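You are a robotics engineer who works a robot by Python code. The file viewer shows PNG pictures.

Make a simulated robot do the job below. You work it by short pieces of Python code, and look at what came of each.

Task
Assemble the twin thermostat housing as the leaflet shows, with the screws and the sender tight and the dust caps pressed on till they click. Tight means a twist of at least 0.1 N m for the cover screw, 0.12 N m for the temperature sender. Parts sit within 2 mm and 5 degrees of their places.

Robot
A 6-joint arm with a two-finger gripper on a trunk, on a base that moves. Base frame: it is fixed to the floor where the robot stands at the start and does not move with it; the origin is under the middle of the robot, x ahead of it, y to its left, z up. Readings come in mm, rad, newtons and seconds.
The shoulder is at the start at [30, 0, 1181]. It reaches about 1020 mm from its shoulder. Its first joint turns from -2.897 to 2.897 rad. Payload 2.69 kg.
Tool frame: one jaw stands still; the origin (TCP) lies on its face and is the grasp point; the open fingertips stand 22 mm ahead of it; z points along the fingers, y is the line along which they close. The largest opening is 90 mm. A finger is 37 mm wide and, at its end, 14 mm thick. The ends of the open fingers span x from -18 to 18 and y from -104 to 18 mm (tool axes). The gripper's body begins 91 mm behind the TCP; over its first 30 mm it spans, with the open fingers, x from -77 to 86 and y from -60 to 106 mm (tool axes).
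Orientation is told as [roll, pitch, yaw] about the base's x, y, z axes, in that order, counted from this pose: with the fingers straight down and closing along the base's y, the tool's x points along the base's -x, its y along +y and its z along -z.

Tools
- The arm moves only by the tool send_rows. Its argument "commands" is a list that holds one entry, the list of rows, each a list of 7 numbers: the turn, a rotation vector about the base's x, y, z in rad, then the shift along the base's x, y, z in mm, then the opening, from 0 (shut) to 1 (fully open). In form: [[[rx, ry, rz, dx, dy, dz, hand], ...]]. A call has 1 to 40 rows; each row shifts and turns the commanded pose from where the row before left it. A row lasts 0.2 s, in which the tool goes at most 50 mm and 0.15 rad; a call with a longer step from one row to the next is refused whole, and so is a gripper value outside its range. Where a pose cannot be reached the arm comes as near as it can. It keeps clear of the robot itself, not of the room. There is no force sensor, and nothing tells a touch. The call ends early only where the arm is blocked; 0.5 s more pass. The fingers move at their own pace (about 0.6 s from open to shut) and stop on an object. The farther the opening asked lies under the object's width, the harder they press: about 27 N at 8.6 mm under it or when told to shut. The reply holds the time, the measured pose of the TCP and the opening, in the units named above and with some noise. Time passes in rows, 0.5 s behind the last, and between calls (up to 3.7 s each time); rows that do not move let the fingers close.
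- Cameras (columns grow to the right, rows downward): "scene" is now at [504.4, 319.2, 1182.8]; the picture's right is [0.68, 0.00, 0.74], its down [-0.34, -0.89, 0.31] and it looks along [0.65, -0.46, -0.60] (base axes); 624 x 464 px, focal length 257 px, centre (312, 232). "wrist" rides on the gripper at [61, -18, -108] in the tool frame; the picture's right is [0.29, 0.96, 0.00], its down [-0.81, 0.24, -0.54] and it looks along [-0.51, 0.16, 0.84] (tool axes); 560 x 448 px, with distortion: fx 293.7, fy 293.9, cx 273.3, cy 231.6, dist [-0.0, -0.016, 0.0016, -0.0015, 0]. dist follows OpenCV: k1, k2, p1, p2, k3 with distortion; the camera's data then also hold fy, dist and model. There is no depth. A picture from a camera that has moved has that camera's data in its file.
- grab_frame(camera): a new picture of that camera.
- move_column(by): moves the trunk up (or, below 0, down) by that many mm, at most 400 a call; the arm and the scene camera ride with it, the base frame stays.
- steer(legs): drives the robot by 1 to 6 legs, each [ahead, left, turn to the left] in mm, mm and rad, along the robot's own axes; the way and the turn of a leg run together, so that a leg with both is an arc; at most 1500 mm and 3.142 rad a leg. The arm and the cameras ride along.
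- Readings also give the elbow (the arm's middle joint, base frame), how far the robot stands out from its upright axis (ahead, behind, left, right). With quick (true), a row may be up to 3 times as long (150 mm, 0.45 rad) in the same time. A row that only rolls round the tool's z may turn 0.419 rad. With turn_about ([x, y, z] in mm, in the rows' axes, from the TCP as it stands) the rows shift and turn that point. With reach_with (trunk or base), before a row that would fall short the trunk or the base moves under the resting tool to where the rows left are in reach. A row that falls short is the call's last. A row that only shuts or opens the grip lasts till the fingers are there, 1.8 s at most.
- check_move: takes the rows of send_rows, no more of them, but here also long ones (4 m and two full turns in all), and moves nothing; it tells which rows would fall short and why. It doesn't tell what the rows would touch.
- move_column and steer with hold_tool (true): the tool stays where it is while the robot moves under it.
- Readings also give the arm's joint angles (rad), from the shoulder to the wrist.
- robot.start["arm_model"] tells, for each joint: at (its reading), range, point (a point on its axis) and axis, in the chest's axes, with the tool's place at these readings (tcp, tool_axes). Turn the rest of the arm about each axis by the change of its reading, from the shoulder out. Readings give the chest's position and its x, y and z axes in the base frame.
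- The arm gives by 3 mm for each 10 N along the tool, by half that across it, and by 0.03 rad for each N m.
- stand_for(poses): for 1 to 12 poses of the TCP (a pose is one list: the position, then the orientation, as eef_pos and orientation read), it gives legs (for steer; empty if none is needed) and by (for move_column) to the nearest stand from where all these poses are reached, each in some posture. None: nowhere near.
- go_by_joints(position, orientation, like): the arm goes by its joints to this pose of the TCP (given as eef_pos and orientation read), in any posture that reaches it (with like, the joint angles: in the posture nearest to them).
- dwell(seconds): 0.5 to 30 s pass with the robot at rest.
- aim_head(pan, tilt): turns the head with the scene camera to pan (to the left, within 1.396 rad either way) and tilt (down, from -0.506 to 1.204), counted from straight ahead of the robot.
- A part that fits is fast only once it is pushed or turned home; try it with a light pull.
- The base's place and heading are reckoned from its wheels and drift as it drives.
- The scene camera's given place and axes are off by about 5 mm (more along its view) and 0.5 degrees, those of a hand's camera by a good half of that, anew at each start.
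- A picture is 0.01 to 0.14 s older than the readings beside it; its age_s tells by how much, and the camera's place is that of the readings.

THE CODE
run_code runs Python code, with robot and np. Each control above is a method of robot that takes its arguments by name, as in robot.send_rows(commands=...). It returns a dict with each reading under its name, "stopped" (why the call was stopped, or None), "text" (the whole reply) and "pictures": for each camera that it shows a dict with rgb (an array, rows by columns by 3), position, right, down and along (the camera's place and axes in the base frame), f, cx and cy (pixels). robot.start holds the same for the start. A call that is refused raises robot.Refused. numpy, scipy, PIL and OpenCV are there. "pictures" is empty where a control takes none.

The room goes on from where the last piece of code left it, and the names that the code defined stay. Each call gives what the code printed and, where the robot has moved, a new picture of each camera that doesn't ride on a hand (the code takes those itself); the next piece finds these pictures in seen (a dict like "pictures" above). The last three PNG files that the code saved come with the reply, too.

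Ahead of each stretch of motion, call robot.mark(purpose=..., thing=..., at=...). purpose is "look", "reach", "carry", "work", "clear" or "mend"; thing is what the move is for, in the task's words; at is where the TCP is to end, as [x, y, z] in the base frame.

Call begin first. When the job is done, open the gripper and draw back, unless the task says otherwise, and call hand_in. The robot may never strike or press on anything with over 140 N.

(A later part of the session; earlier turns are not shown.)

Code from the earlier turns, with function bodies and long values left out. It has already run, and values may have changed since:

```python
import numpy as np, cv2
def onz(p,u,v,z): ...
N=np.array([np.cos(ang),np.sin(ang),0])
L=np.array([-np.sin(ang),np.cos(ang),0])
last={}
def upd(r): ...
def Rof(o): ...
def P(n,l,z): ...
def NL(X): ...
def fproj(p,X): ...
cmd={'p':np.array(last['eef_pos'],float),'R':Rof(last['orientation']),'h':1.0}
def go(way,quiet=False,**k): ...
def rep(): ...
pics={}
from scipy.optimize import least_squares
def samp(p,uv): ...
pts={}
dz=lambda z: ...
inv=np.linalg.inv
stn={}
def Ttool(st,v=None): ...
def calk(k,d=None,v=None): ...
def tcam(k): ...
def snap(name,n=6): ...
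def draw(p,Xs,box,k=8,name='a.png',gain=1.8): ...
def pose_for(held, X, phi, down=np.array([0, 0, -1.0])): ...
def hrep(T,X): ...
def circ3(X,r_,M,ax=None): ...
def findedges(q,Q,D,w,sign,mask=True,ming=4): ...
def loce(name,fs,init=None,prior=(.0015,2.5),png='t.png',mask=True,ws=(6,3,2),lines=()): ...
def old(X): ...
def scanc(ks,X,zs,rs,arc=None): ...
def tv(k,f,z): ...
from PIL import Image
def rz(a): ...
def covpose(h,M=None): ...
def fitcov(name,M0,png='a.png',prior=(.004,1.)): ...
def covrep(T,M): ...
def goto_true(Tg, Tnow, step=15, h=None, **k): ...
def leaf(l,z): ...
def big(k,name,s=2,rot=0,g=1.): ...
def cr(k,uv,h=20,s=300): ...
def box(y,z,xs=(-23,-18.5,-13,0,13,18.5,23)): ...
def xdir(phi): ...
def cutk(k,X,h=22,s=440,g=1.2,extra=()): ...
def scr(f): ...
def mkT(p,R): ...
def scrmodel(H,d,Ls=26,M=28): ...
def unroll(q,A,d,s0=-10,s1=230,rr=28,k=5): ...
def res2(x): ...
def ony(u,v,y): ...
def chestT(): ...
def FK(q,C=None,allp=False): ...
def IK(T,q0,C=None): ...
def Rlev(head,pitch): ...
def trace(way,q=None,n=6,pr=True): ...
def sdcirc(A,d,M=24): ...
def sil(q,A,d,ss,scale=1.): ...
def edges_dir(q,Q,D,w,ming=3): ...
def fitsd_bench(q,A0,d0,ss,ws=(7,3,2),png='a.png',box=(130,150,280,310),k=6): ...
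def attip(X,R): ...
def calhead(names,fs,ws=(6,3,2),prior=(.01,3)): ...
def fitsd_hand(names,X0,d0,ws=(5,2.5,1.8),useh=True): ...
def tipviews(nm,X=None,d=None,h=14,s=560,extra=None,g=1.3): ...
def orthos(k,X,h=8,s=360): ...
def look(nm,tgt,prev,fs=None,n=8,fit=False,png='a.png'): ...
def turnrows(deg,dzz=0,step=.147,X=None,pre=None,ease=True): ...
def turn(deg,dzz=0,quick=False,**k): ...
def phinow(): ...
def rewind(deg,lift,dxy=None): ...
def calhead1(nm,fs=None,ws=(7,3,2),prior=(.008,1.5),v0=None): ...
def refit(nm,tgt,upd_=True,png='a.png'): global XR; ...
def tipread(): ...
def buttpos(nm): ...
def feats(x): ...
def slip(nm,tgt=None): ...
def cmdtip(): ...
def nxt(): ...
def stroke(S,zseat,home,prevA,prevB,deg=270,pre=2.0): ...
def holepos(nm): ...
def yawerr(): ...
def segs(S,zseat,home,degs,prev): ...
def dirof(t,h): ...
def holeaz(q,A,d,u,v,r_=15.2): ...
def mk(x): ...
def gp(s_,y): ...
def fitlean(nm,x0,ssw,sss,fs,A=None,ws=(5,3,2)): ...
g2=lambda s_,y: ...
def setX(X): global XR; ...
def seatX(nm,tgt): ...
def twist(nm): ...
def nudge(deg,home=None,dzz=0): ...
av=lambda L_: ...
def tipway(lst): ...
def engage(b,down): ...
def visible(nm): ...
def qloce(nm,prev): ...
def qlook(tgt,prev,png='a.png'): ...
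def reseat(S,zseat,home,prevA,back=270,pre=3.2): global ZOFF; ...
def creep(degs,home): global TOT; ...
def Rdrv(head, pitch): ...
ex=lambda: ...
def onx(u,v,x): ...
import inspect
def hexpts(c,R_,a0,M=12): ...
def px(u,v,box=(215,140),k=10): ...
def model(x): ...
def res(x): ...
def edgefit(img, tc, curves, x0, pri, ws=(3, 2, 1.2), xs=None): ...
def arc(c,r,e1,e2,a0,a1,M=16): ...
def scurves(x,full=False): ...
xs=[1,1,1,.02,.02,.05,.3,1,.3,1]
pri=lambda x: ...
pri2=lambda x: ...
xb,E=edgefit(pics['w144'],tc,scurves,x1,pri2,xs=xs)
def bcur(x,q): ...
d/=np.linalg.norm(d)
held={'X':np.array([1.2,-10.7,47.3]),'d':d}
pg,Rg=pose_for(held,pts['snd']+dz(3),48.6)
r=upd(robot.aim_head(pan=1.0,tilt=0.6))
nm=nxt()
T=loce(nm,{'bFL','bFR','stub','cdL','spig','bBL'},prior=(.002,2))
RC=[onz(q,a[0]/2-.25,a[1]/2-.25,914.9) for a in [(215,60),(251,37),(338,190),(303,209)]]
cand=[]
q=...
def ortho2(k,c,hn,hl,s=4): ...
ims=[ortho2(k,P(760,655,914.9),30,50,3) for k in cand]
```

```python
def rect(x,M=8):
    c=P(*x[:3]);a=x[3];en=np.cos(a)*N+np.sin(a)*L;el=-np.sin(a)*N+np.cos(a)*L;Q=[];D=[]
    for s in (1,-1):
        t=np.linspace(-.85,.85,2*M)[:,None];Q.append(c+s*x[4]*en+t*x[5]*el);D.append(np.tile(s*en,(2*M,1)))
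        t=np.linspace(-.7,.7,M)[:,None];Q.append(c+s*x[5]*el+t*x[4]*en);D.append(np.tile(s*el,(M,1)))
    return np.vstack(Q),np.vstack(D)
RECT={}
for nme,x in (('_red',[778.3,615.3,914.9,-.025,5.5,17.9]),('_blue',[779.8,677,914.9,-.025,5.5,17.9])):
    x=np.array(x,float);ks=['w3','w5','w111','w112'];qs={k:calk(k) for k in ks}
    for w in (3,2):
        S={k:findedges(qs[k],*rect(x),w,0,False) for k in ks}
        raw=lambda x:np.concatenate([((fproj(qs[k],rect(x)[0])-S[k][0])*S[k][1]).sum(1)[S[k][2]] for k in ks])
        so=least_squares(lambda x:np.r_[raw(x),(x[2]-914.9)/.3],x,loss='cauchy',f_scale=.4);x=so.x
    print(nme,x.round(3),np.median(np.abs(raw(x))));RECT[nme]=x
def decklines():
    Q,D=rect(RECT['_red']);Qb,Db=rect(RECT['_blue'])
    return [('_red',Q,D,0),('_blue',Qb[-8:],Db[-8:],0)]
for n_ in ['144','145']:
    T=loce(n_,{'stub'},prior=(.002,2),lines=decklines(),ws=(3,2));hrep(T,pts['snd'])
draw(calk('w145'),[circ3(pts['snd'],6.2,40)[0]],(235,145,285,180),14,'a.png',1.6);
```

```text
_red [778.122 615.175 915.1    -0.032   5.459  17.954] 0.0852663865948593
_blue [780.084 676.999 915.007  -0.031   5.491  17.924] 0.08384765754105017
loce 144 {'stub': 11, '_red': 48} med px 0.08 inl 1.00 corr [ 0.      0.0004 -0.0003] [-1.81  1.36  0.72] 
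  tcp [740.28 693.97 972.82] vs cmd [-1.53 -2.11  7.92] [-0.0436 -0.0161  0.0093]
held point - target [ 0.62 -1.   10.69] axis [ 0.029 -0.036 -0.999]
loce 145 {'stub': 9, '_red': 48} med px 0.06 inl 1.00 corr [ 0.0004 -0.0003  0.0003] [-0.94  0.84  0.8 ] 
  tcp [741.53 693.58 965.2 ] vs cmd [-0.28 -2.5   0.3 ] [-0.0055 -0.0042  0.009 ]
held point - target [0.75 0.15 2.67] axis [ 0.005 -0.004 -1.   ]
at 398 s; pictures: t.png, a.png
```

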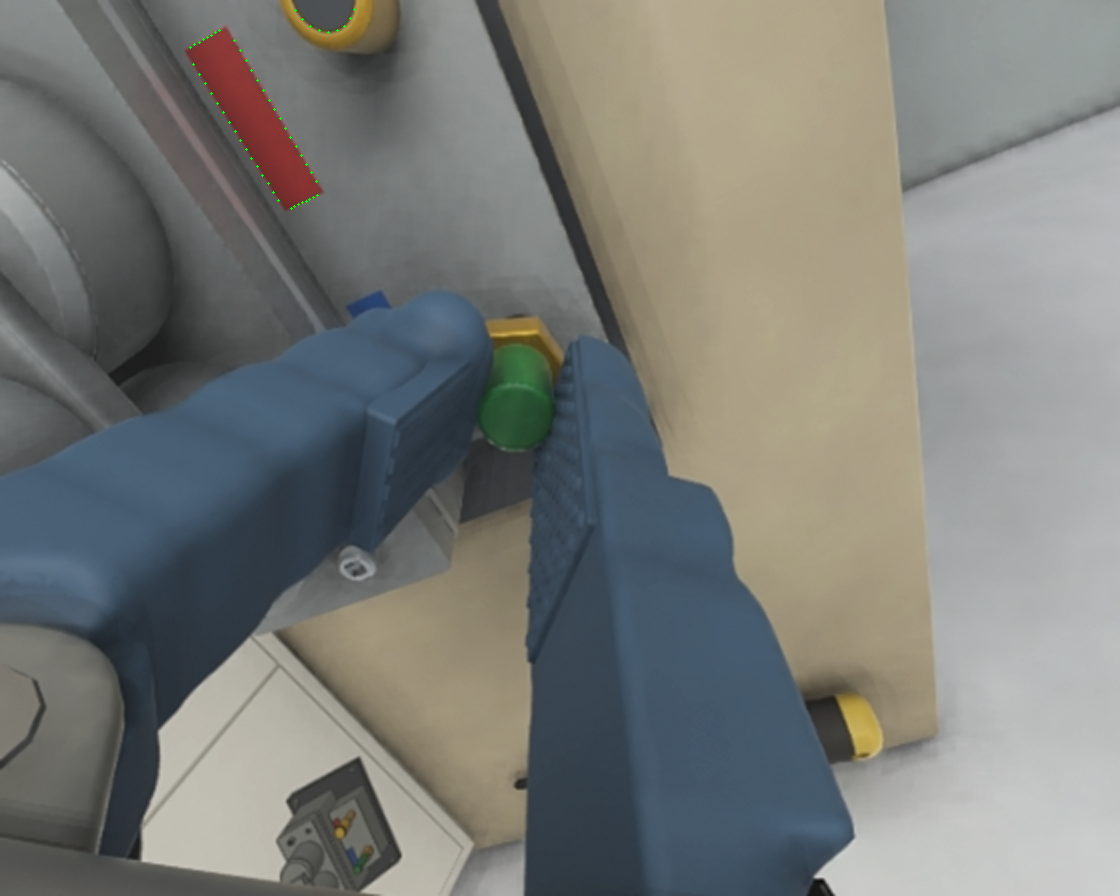

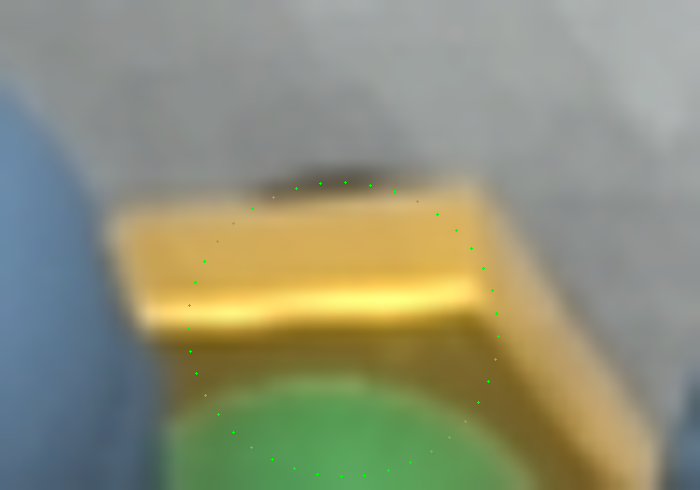

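```python
def locd(prev):
    nm=nxt();snap(nm);stn[nm]=stn[prev].copy()
    return nm,loce(nm,{'stub'},prior=(.002,2),lines=decklines(),ws=(4,2))
def inhand(k,x0=None):
    x0=xb if x0 is None else x0
    pr=lambda x:np.r_[(x[2]-x0[2])/.3,(x[6:]-x0[6:])/.03,(x[5]-x0[5])/.1,(x[3]-x0[3])/.05,(x[4]-x0[4])/.05]
    return edgefit(pics[k],tcam(k),scurves,x0,pr,xs=xs)[0]
p0=cmd['p'].copy()
robot.mark(purpose='carry',thing='temperature sender',at=[float(a) for a in T[:3,3]+dz(-9)])
go([(p0-.7*N-.1*L+dz(-1),None,None,3),(p0-.7*N-.1*L+dz(-9),None,None,3)])
nm,T=locd('145');hrep(T,pts['snd']);xh=inhand('w'+nm)
```

```text
t 398.7 nl [743.2 692.5 956.7] err [ 2.1 -3.4  0.8] rot err [-0.0059 -0.0039  0.0087] w 15.3 q [-0.579, 0.098, 0.0, 2.288, 0.061, 0.756, -0.321] chest z 1040.2 None
loce 146 {'stub': 7, '_red': 48} med px 0.08 inl 1.00 corr [ 0.001  -0.      0.0005] [-2.18  0.85 -0.15] 
  tcp [740.98 693.39 956.55] vs cmd [-0.13 -2.58  0.65] [-0.0049 -0.004   0.0092]
held point - target [ 0.18 -0.02 -5.98] axis [ 0.005 -0.004 -1.   ]
fit [ 1.743 -8.916  3.172 -0.012 -0.051  0.153  8.256 20.627 12.631  9.894] sd [0.246 0.201 0.296 0.009 0.01  0.031 0.028 0.03  0.03  0.03 ] med 0.07
at 399 s; pictures: scene, t.png
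```

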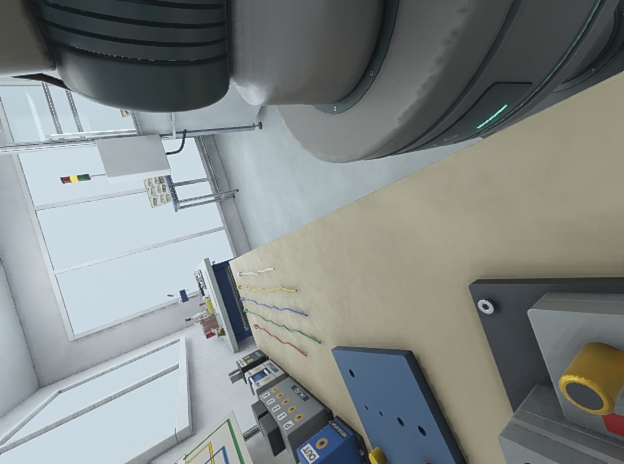

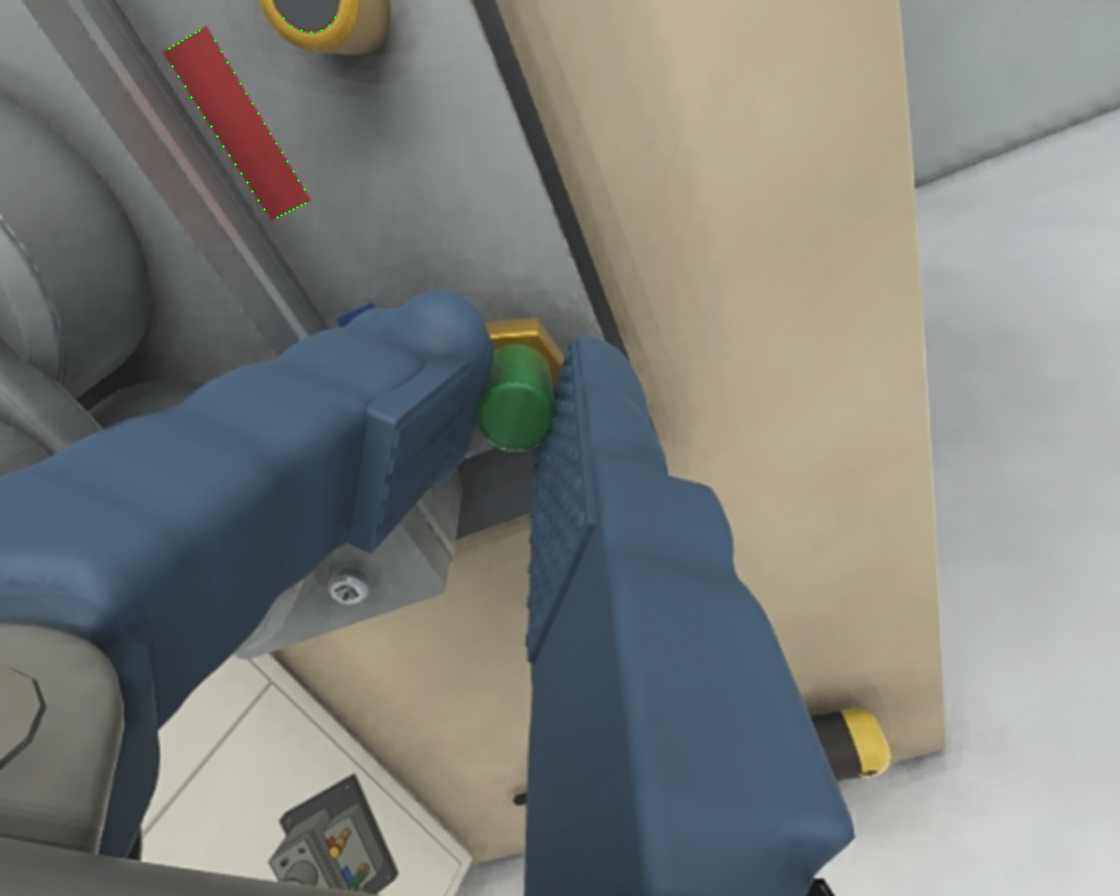

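```python
go([(cmd['p']+dz(-4.5),None,None,2.5)])
nm,T=locd('146');hrep(T,pts['snd']);xh=inhand('w'+nm)
```

```text
t 399.2 nl [742.9 693.1 954.6] err [ 1.8 -2.9  3.2] rot err [-0.0044 -0.0065  0.0086] w 15.3 q [-0.579, 0.101, 0.0, 2.292, 0.061, 0.747, -0.323] chest z 1040.4 None
loce 147 {'stub': 7, '_red': 48} med px 0.08 inl 1.00 corr [ 0.0005 -0.0002  0.0004] [-1.92  0.79  0.32] 
  tcp [740.96 693.88 954.92] vs cmd [-0.15 -2.1   3.52] [-0.004  -0.0067  0.009 ]
held point - target [ 0.27  0.56 -7.61] axis [ 0.007 -0.002 -1.   ]
fit [ 1.432 -8.941  3.159  0.014 -0.047  0.129  8.257 20.627 12.632  9.895] sd [0.248 0.199 0.296 0.009 0.011 0.032 0.028 0.03  0.03  0.03 ] med 0.07
at 399 s; pictures: scene, t.png
```

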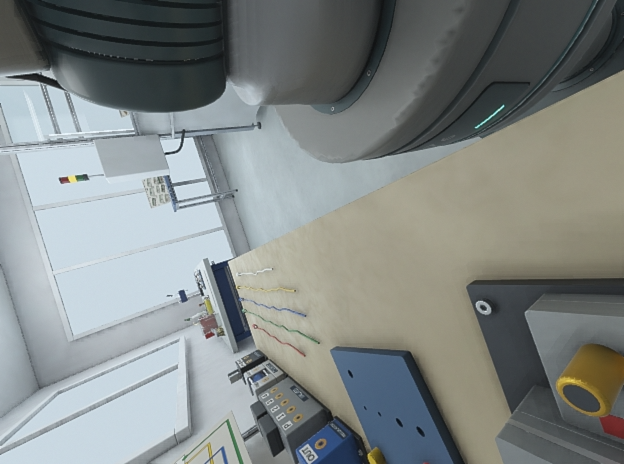

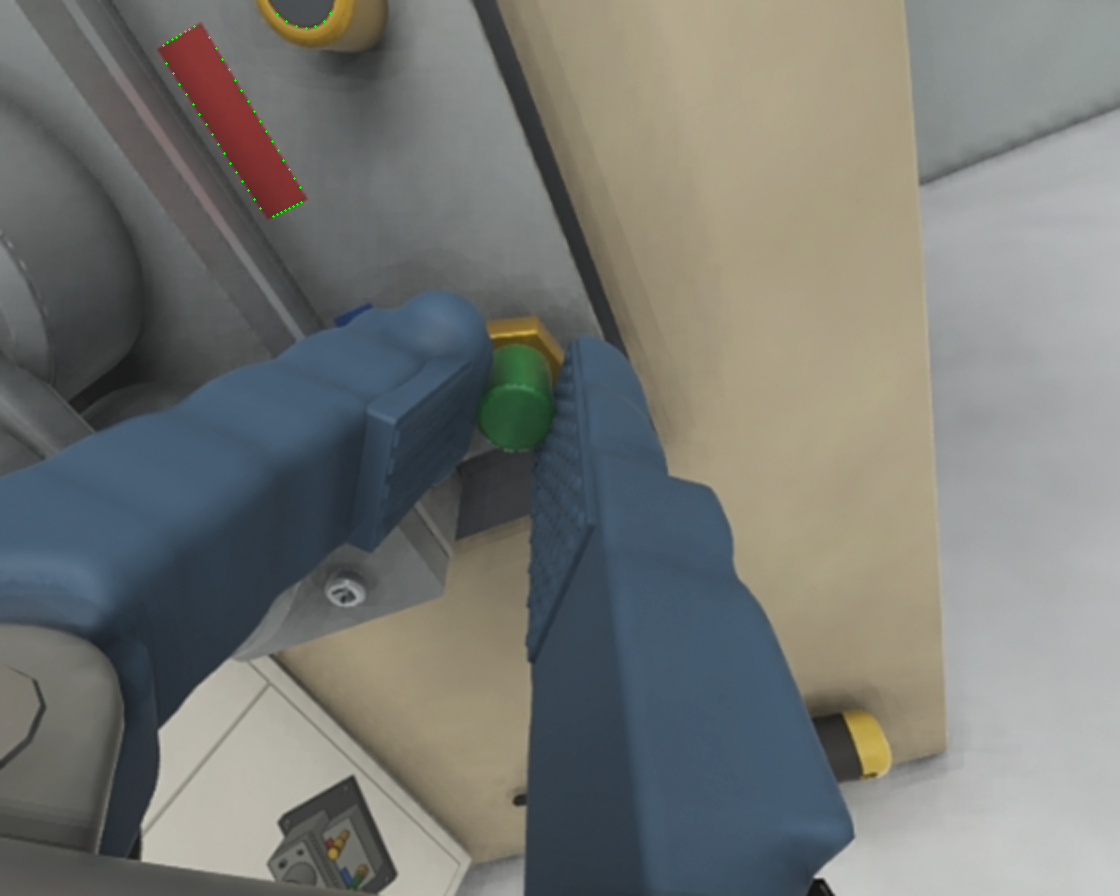

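```python
XR=held['X']+np.array([0,1.6,0])
print('tip by reading',NL(np.array(last['eef_pos'])+Rof(last['orientation'])@XR).round(1),'cmd',NL(cmd['p']+cmd['R']@XR).round(1),phinow())
rows,p_,R_=turnrows(-178);print(robot.check_move(commands=[rows])['text'][:300])
robot.mark(purpose='work',thing='temperature sender',at=[float(a) for a in p_])
turn(-88,0)
nm=nxt();snap(nm);big('w'+nm,'a.png',2);xh=inhand('w'+nm)
```

```text
tip by reading [747.9 687.8 907. ] cmd [745.7 690.7 903.7] 48.01871891069018
every row is in reach
t 402.0 nl [753.9 691.8 953.2] err [ 3.2 -3.7  1.8] rot err [-0.0065  0.002   0.0076] w 15.3 q [-0.592, 0.099, 0.0, 2.293, 0.002, 0.705, 1.271] chest z 1040.3 None
  tip by reading [748.9 686.7 905.6] cmd [745.7 690.7 903.7] phi 320.0
fit [ 1.19  -9.04   3.176  0.02  -0.041  0.127  8.252 20.626 12.634  9.895] sd [0.255 0.224 0.296 0.009 0.011 0.032 0.028 0.03  0.03  0.03 ] med 0.13
at 402 s; pictures: scene, a.png
```

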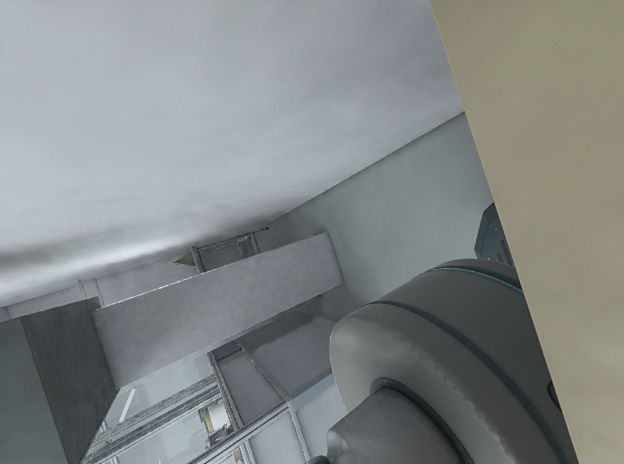

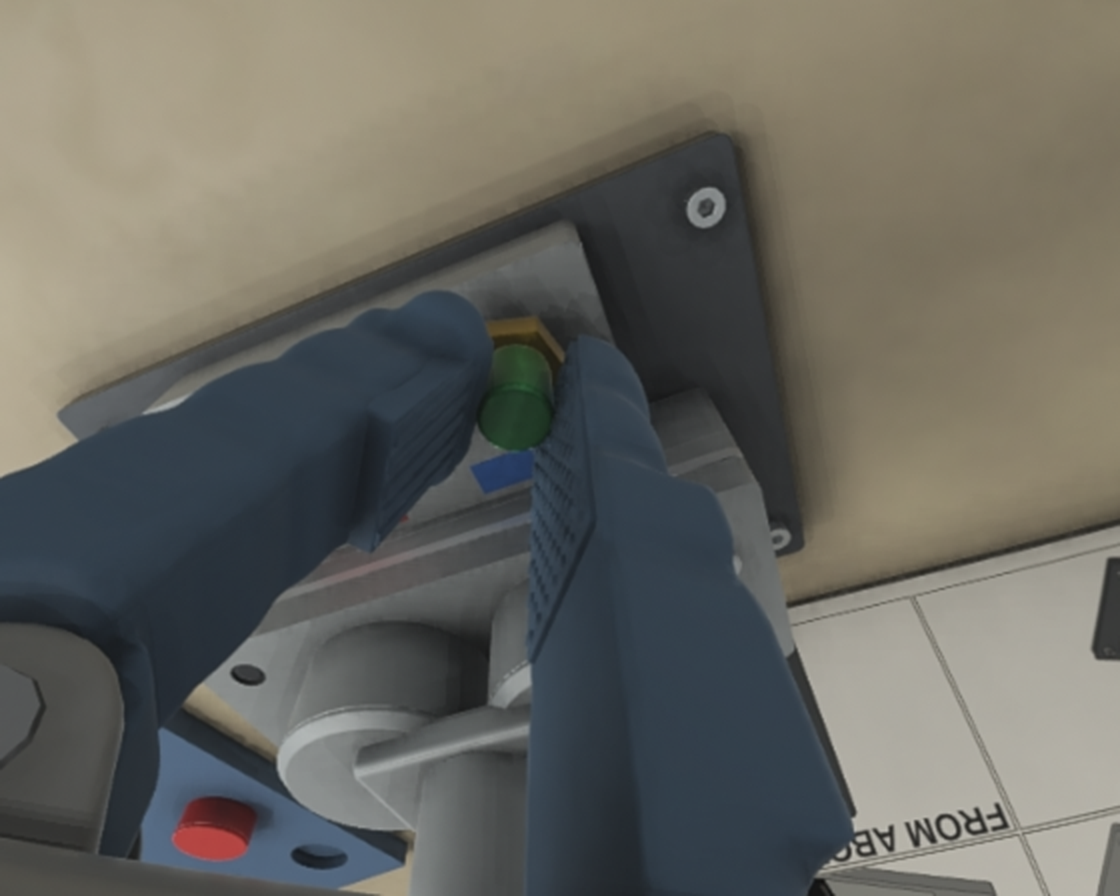

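```python
stn[nm]=stn['147'].copy();T=loce(nm,{'bFL','bBL','cdR'},prior=(.002,2),ws=(5,2),png=None);hrep(T,pts['snd'])
turn(-88,-.3)
nm=nxt();snap(nm);big('w'+nm,'a.png',2);xh=inhand('w'+nm)
```

```text
loce 148 {'bBL': 13, 'bFL': 20, 'cdR': 20} med px 0.12 inl 1.00 corr [ 0.0001  0.0001 -0.0009] [-0.67  1.31  0.66] 
  tcp [753.27 693.11 953.86] vs cmd [ 2.5  -2.37  2.46] [-0.0064  0.002   0.0067]
held point - target [ 0.33 -0.21 -8.68] axis [-0.    -0.006 -1.   ]
t 404.8 nl [753.4 682.6 952.8] err [ 2.8 -3.2  1.7] rot err [0.0067 0.0027 0.0084] w 15.3 q [-0.595, 0.105, 0.0, 2.29, -0.059, 0.738, 2.854] chest z 1040.3 None
  tip by reading [748.2 687.7 905.2] cmd [745.7 690.7 903.4] phi 232.0
fit [ 1.022 -8.862  3.163  0.021 -0.043  0.134  8.255 20.627 12.633  9.895] sd [0.251 0.207 0.296 0.009 0.011 0.033 0.029 0.03  0.03  0.03 ] med 0.12
at 405 s; pictures: scene, a.png
```

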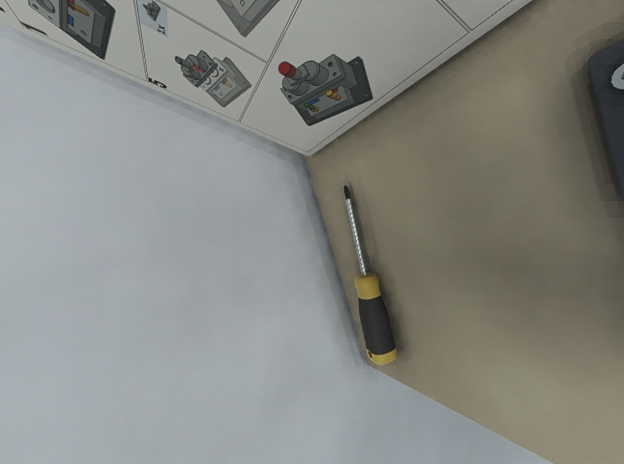

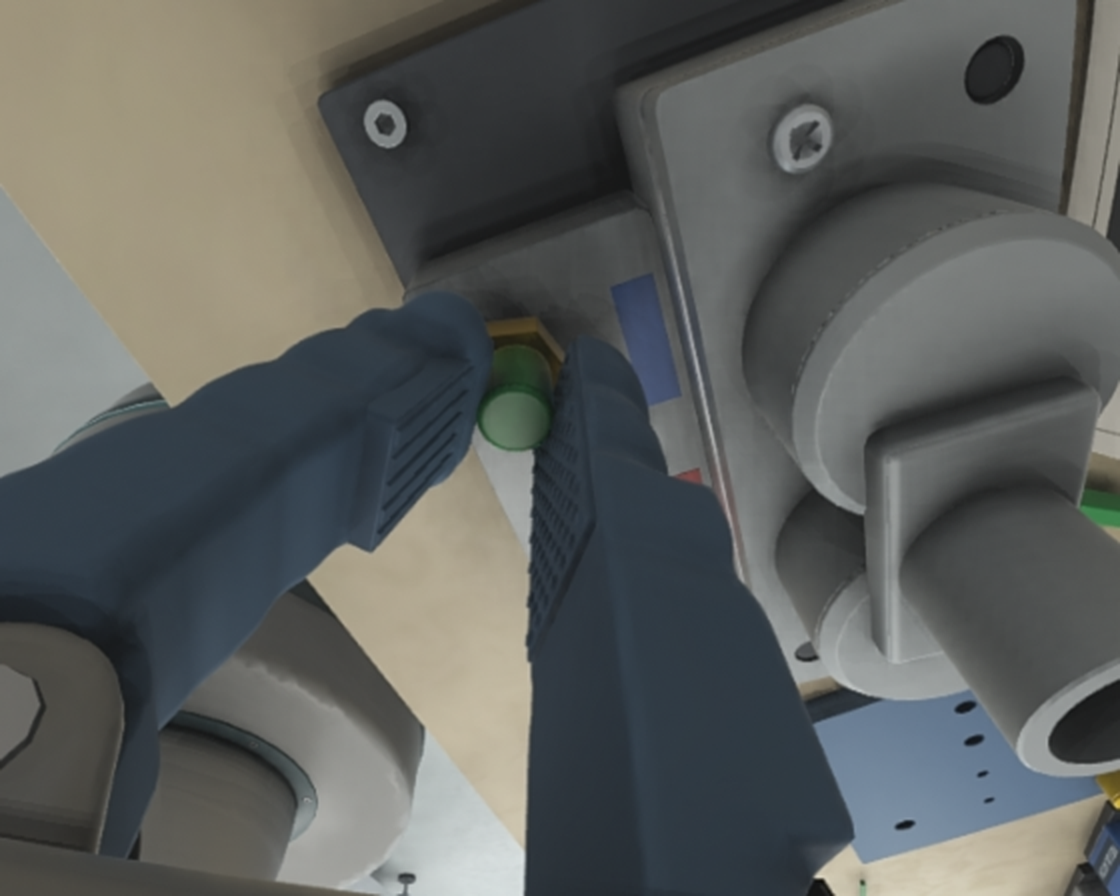

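```python
def sendrows(rows,quick=False):
    for i in range(0,len(rows),40):
        r=upd(robot.send_rows(commands=[rows[i:i+40]],**({'quick':True} if quick else {})))
        if r['stopped']: print('STOPPED',r['stopped']);return False
    return True
def yh():
    y=cmd['R'][:,1].copy();y[2]=0;return y/np.linalg.norm(y)
def windback(to=40,dzz=0,gap=2.):
    deg=(to-phinow())%360
    rows=[[0,0,0,0,0,0,22/90]];cmd['h']=22/90
    s=gap*yh()+dz(dzz);rows.append([0,0,0,*map(float,s),cmd['h']]);cmd['p']=cmd['p']+s
    r2,p,Rm=turnrows(deg,0,step=.29,X=XR-np.array([0,gap,0]));cmd.update(p=p,R=Rm);rows+=r2
    s=-gap*yh();rows.append([0,0,0,*map(float,s),cmd['h']]);cmd['p']=cmd['p']+s
    ok=sendrows(rows,True);rep();return ok
def locA(nm):
    Q,D=rect(RECT['_blue']);stn[nm]=stn['148'].copy()
    return loce(nm,{'bFL','cdL','spig'},prior=(.002,2),ws=(5,2),lines=[('_blue',Q,D,0)],png=None)
T=locA('149');hrep(T,pts['snd'])
robot.mark(purpose='work',thing='temperature sender',at=[float(a) for a in T[:3,3]])
windback(40,.5)
nm,T=locd('147');hrep(T,pts['snd']);big('w'+nm,'a.png',2)
```

```text
loce 149 {'bFL': 6, 'cdL': 8, '_blue': 16} med px 0.14 inl 0.77 corr [ 0.0003 -0.      0.0001] [-3.17  0.81  2.11] 
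  tcp [750.24 683.37 954.91] vs cmd [-0.37 -2.44  3.81] [0.007  0.0026 0.0086]
held point - target [-3.09  2.52 -7.61] axis [-0.004  0.006 -1.   ]
t 408.5 nl [742.1 693.9 950.2] err [ 0.2 -2.7 -1.4] rot err [ 0.0023 -0.0006  0.0157] w 22.5 q [-0.578, 0.106, 0.0, 2.295, 0.072, 0.738, -0.197] chest z 1040.2 None
loce 150 {'stub': 14, '_red': 48} med px 0.11 inl 1.00 corr [-0.0006 -0.     -0.0005] [-1.13  0.93  1.84] 
  tcp [740.95 694.81 952.04] vs cmd [-0.94 -1.75  0.44] [ 0.0018 -0.0006  0.0152]
held point - target [ -0.98   0.93 -10.56] axis [-0.     0.002 -1.   ]
at 409 s; pictures: scene, t.png, a.png
```

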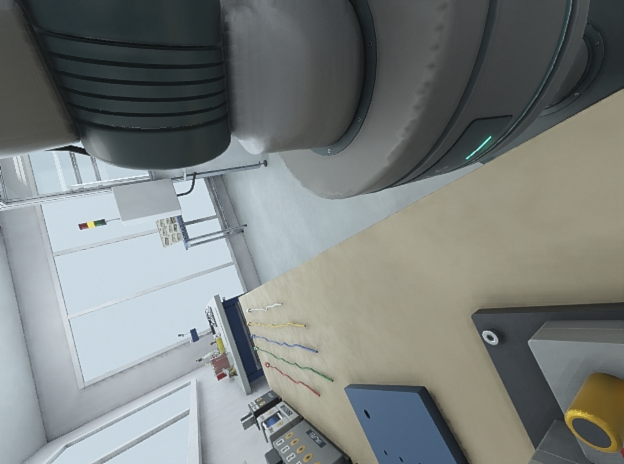

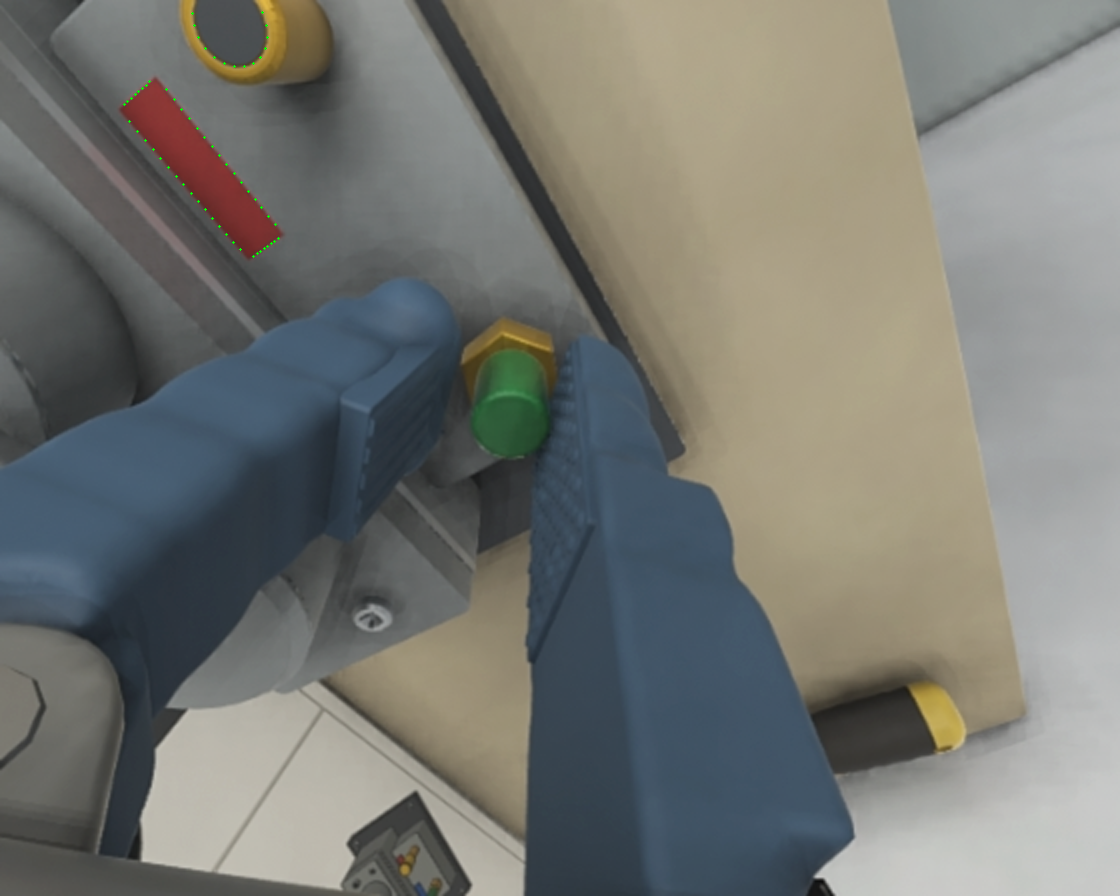

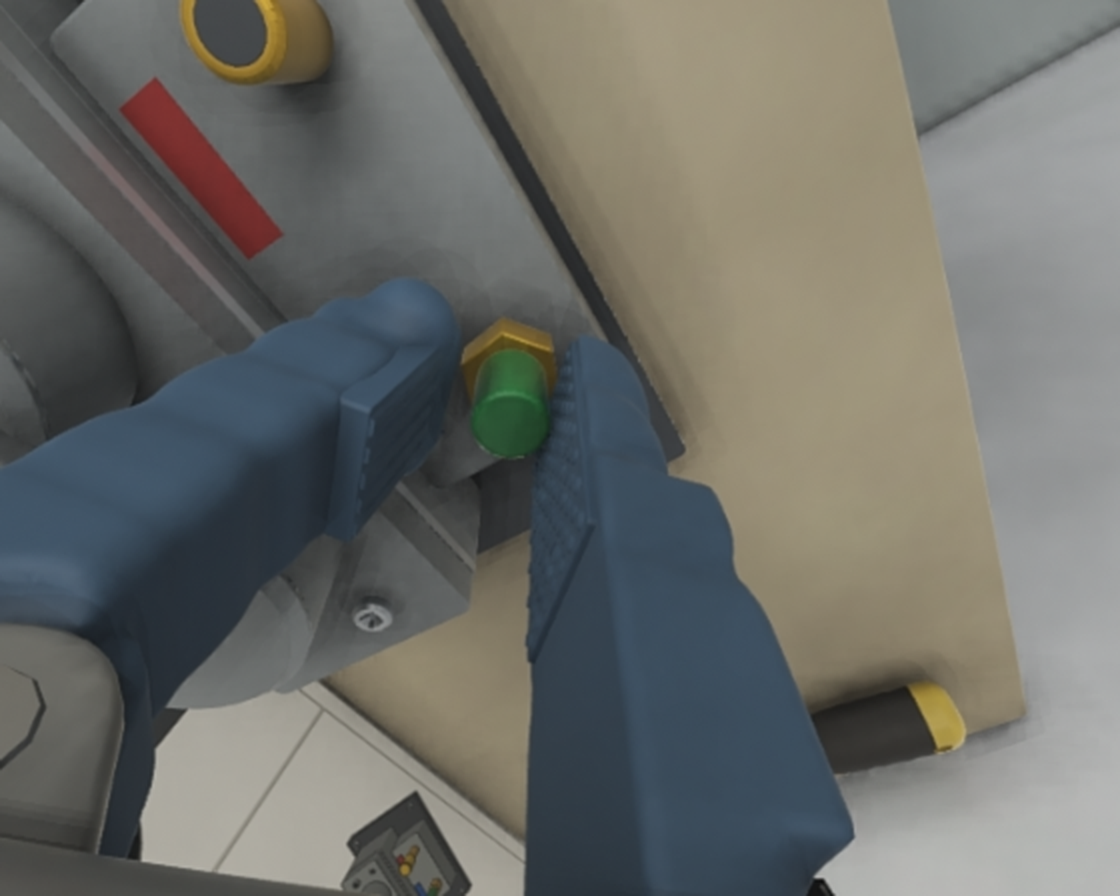

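```python
def scurves2(x,sel):
    c,d,e1,e2=model(x);V=lambda i,o:c+o*d+x[8]*(np.cos(x[5]+np.radians(60*i))*e1+np.sin(x[5]+np.radians(60*i))*e2)
    seg=lambda a,b,f0=.15,f1=.85:np.linspace(a+(b-a)*f0,a+(b-a)*f1,10)
    C=[(arc(c+.5*d,x[6],e1,e2,110,240),(-1,2,-1)),(arc(c+x[7]*d,x[6],e1,e2,-50,50),(-1,1,0))]
    return C+[(seg(V(i,x[7]+x[9]),V(i+1,x[7]+x[9])),(1,0,-1)) for i in sel]
XS=np.array([0.9,-8.8,4.3,.01,-.045,0,8.31,21.2,12.72,10.])
def hexfit(k,png='h.png',zp=None,closed=True,quiet=True):
    tc_=tcam(k);img=pics[k];best=None
    # coarse: top position from the green arcs, then the angle by the brass outline
    import io,contextlib
    x0=XS.copy()
    if zp is not None: x0[2]=zp;x0[0]+= (zp-4.3)*-.0
    pr=lambda x:np.r_[(x[2]-x0[2])/1.,(x[6:]-XS[6:])/.02,(x[3]-x0[3])/.015,(x[4]-x0[4])/.03,(x[5]-x0[5])/.3]
    with contextlib.redirect_stdout(io.StringIO()):
        x,E=edgefit(img,tc_,lambda x:scurves2(x,[]),x0,pr,ws=(6,3,1.5),xs=xs)
        sc=[]
        angs=np.radians(np.arange(-45,15,1.))
        for a in angs:
            x[5]=a;s_=0;n_=0
            for Q,ch in scurves2(x,[-1,0,1])[2:]:
                uv=fproj(tc_,Q);t=np.gradient(uv,axis=0);t/=np.linalg.norm(t,axis=1)[:,None];nn=np.c_[t[:,1],-t[:,0]]
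                cc=samp(img,uv[:,None]+nn[:,None]*np.array([-1.,1])[None,:,None])@np.array([1,0,-1.]);ok=(uv[:,0]>(247 if closed else 232))&(uv[:,0]<280)&(uv[:,1]<185)
                s_+=np.abs(cc[:,0]-cc[:,1])[ok].sum();n_+=ok.sum()
            sc.append(s_/max(n_,1))
        x[5]=angs[np.argmax(sc)];x0[5]=x[5]
        sel=[i for i in (-1,0,1) if (-45 if closed else -75)<np.degrees(x[5])+60*i+30<62]
        x,E=edgefit(img,tc_,lambda x:scurves2(x,sel),x,pr,ws=(2,1.2),xs=xs)
    if png: draw(tc_,[np.vstack([q for q,_ in scurves2(x,sel)]),E],(222,150,292,235),8,png,1.6)
    T_=Ttool(k[1:]);c,d,e1,e2=model(x);v=NL(T_[:3,:3]@(np.cos(x[5])*e1+np.sin(x[5])*e2));top=NL((T_@[*c,1])[:3])
    print(k,'in tool',x[:3].round(2),x[3:5].round(3),'a %.1f'%np.degrees(x[5]),'| top nl',top.round(2),'axis',NL(T_[:3,:3]@d).round(3),'hex heading mod 60: %.1f'%(np.degrees(np.arctan2(v[1],v[0]))%60))
    return x
stn['149']=stn['148'].copy()
for k in ['w146','w147','w148','w149']: hexfit(k,None)
x=hexfit('w150',closed=False)
```

```text
w146 in tool [ 0.62 -8.73  4.88] [-0.001 -0.05 ] a 8.9 | top nl [746.99 687.31 951.31] axis [ 0.014  0.001 -1.   ] hex heading mod 60: 39.6
w147 in tool [ 0.8  -8.84  4.25] [ 0.012 -0.045] a 7.1 | top nl [746.95 687.58 950.32] axis [ 0.004 -0.005 -1.   ] hex heading mod 60: 41.5
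w148 in tool [ 0.61 -8.89  4.3 ] [ 0.015 -0.041] a 7.1 | top nl [747.29 686.75 949.19] axis [-0.002  0.002 -1.   ] hex heading mod 60: 13.3
w149 in tool [ 0.49 -8.77  4.17] [ 0.015 -0.042] a 7.3 | top nl [746.21 689.49 948.95] axis [ 0.003  0.009 -1.   ] hex heading mod 60: 45.1
w150 in tool [-0.65 -9.59  3.28] [ 0.023 -0.051] a -25.5 | top nl [747.63 688.13 948.31] axis [-0.009 -0.012 -1.   ] hex heading mod 60: 6.4
at 409 s; pictures: h.png
```

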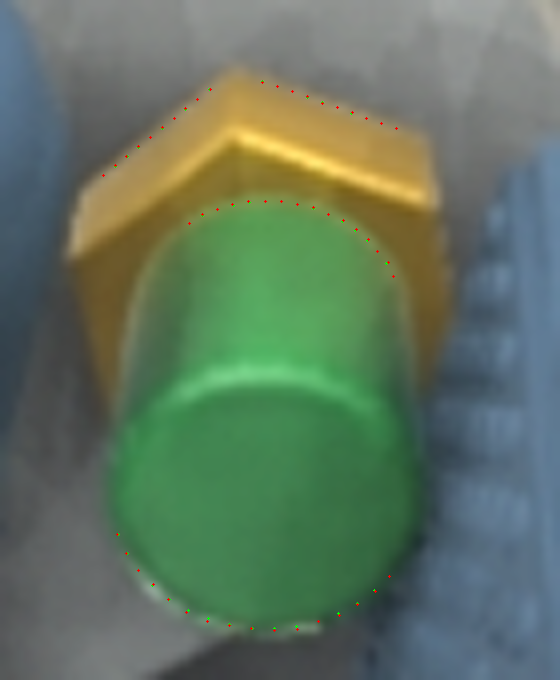

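```python
def stroke(deg=-172,dzz=-.6,pre=None,step=.2,w=5):
    s=np.zeros(3) if pre is None else pre
    cmd['h']=w/90;cmd['p']=cmd['p']+s
    rows=[[0,0,0,*map(float,s),cmd['h']],[0,0,0,0,0,0,cmd['h']],[0,0,0,0,0,0,cmd['h']]]
    sendrows(rows);nm=nxt();snap(nm);stn[nm]=stn['150'].copy();a0=hexfit('w'+nm,None)[5];print('  w',last['width'])
    r2,p,Rm=turnrows(deg,dzz,step=step);cmd.update(p=p,R=Rm);sendrows(r2,step>.15);rep()
    print('  tip by reading',NL(np.array(last['eef_pos'])+Rof(last['orientation'])@XR).round(1),'cmd',NL(p+Rm@XR).round(1),'phi %.1f'%phinow(),'yaw err %.4f'%yawerr())
    nm=nxt();snap(nm);stn[nm]=stn['148'].copy();a1=hexfit('w'+nm)[5];print('  slip %.1f'%np.degrees(a1-a0));return nm
robot.mark(purpose='work',thing='temperature sender',at=[float(a) for a in T[:3,3]])
nm=stroke(-172,-.8,pre=-1.*yh());big('w'+nm,'a.png',2)
```

```text
w151 in tool [-0.74 -8.79  3.42] [ 0.023 -0.047] a -25.9 | top nl [747.97 688.68 950.34] axis [-0.01  -0.013 -1.   ] hex heading mod 60: 6.2
  w 15.7
t 413.3 nl [753.  682.2 950.5] err [ 2.1 -2.5 -0.3] rot err [ 0.0062 -0.0006  0.0066] w 14.9 q [-0.593, 0.108, 0.0, 2.293, -0.063, 0.731, 2.929] chest z 1040.3 None
  tip by reading [748.3 687.7 902.9] cmd [746.3 690.  903.1] phi 228.0 yaw err 0.0066
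w152 in tool [-0.82 -8.77  3.42] [ 0.025 -0.045] a -25.7 | top nl [745.34 688.63 947.39] axis [ 0.011  0.018 -1.   ] hex heading mod 60: 14.0
  slip 0.2
at 413 s; pictures: scene, h.png, a.png
```

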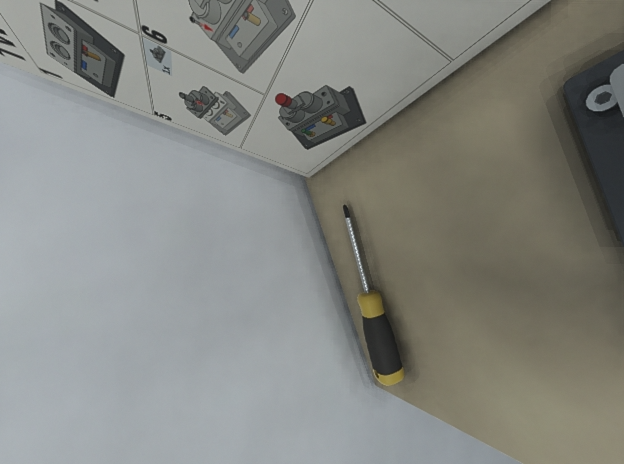

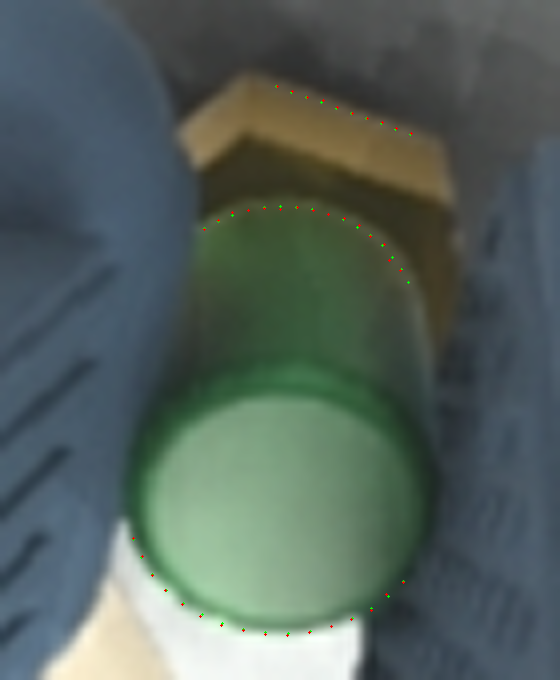

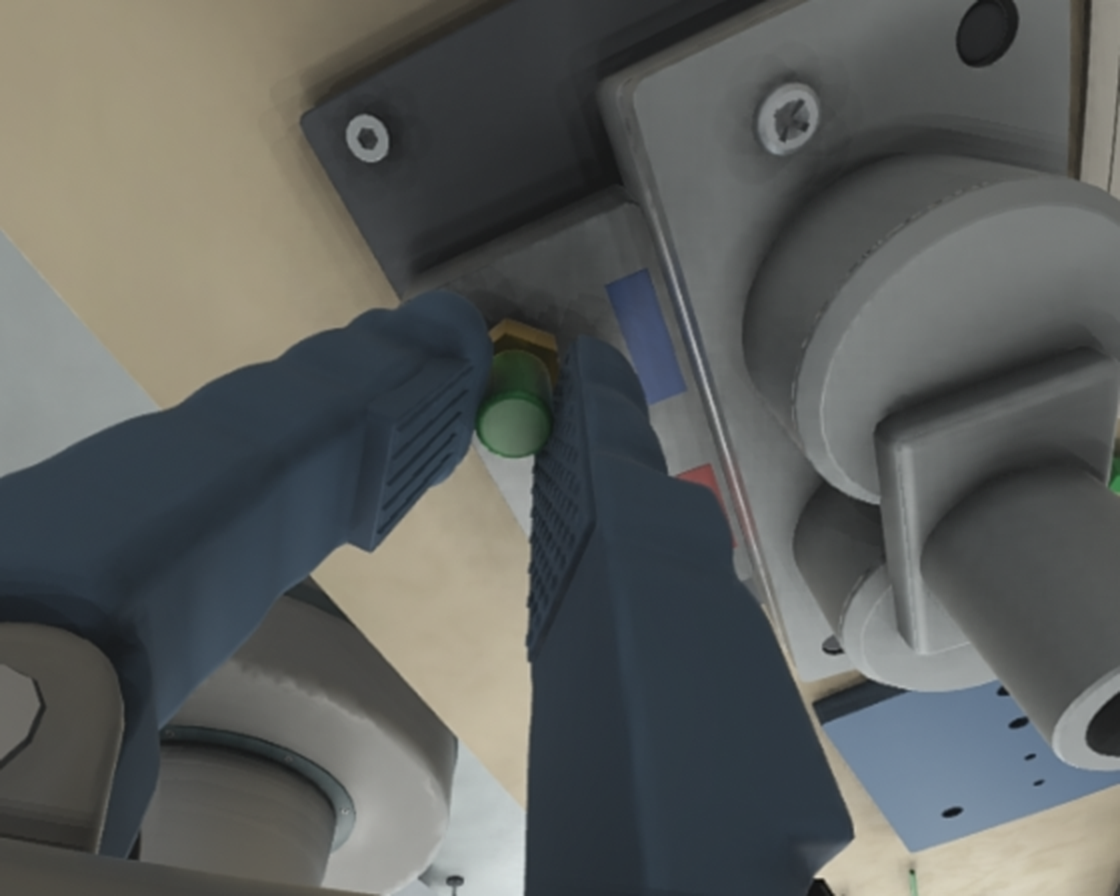

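```python
def windback(to=40,dzz=0,gap=3.,w=24):
    deg=(to-phinow())%360
    rows=[[0,0,0,0,0,0,w/90]];cmd['h']=w/90
    s=gap*yh()+dz(dzz);rows.append([0,0,0,*map(float,s),cmd['h']]);cmd['p']=cmd['p']+s
    r2,p,Rm=turnrows(deg,0,step=.29,X=XR-np.array([0,gap,0]));cmd.update(p=p,R=Rm);rows+=r2
    s=-gap*yh();rows.append([0,0,0,*map(float,s),cmd['h']]);cmd['p']=cmd['p']+s
    ok=sendrows(rows,True);rep();return ok
robot.mark(purpose='work',thing='temperature sender',at=[float(a) for a in T[:3,3]])
windback(40,0)
nm,T=locd('150');hrep(T,pts['snd']);x=hexfit('w'+nm,closed=False)
```

```text
t 417.1 nl [741.7 693.2 953.5] err [-0.9 -2.6  2.7] rot err [-0.0031 -0.0006  0.0126] w 24.3 q [-0.578, 0.108, 0.0, 2.29, 0.066, 0.745, -0.192] chest z 1040.5 None
loce 153 {'stub': 14, '_red': 48} med px 0.09 inl 1.00 corr [0.0004 0.001  0.0006] [-0.53  1.18 -0.54] 
  tcp [741.15 694.39 952.96] vs cmd [-1.39 -1.39  2.16] [-0.0027  0.0004  0.0132]
held point - target [-0.78  0.29 -9.6 ] axis [ 0.    -0.003 -1.   ]
w153 in tool [-0.34 -9.33  4.37] [ 0.009 -0.049] a -33.1 | top nl [747.39 687.72 948.19] axis [ 0.002 -0.006 -1.   ] hex heading mod 60: 13.8
at 417 s; pictures: scene, t.png, h.png
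```

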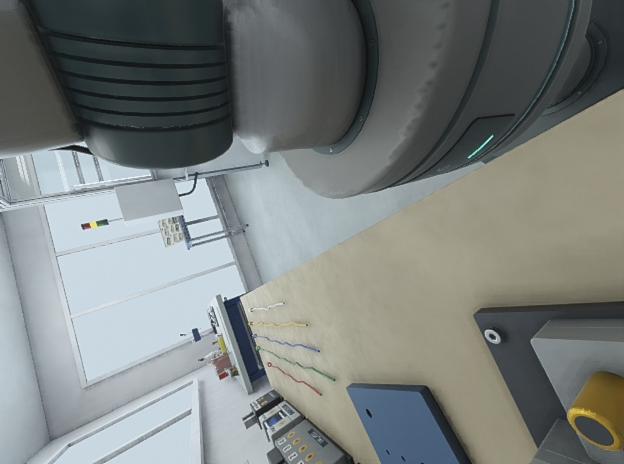

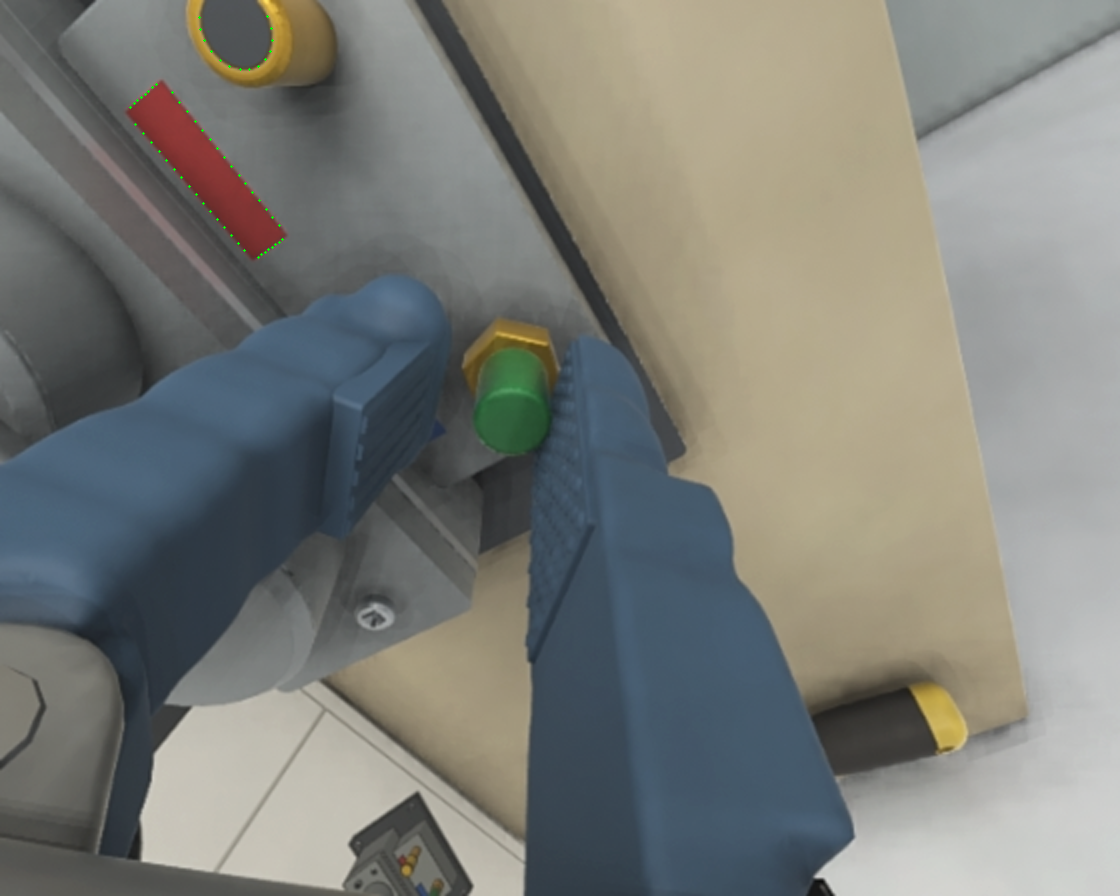

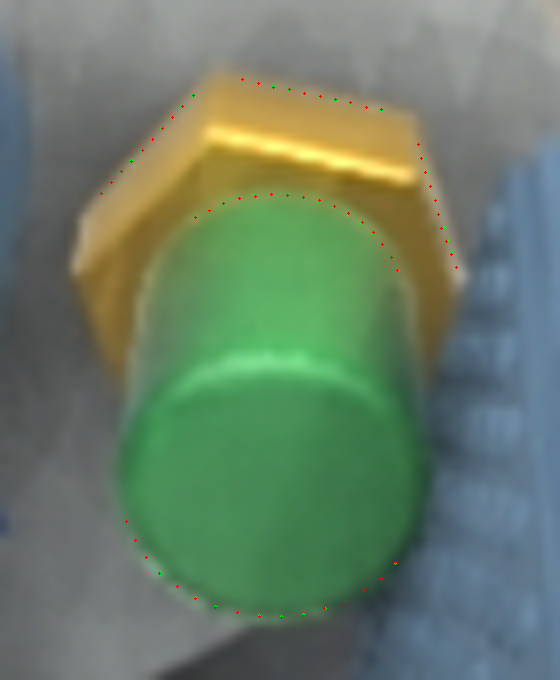

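```python
robot.mark(purpose='work',thing='temperature sender',at=[float(a) for a in T[:3,3]])
nm=stroke(-172,-.7,pre=dz(-.8))
```

```text
w154 in tool [-0.19 -8.8   3.99] [ 0.016 -0.059] a -33.5 | top nl [746.65 687.46 950.85] axis [ 0.003 -0.013 -1.   ] hex heading mod 60: 14.3
  w 14.9
t 421.8 nl [754.2 682.6 952.2] err [ 3.3 -2.1  2.9] rot err [0.0023 0.0042 0.0166] w 14.9 q [-0.593, 0.11, 0.0, 2.29, -0.063, 0.74, 2.916] chest z 1040.5 None
  tip by reading [749.4 687.8 904.6] cmd [746.3 690.  901.6] phi 228.0 yaw err 0.0166
w155 in tool [-0.34 -8.83  3.82] [ 0.02  -0.043] a -35.3 | top nl [746.78 689.34 948.68] axis [ 0.005  0.009 -1.   ] hex heading mod 60: 24.2
  slip -1.8
at 422 s; pictures: scene, h.png
```

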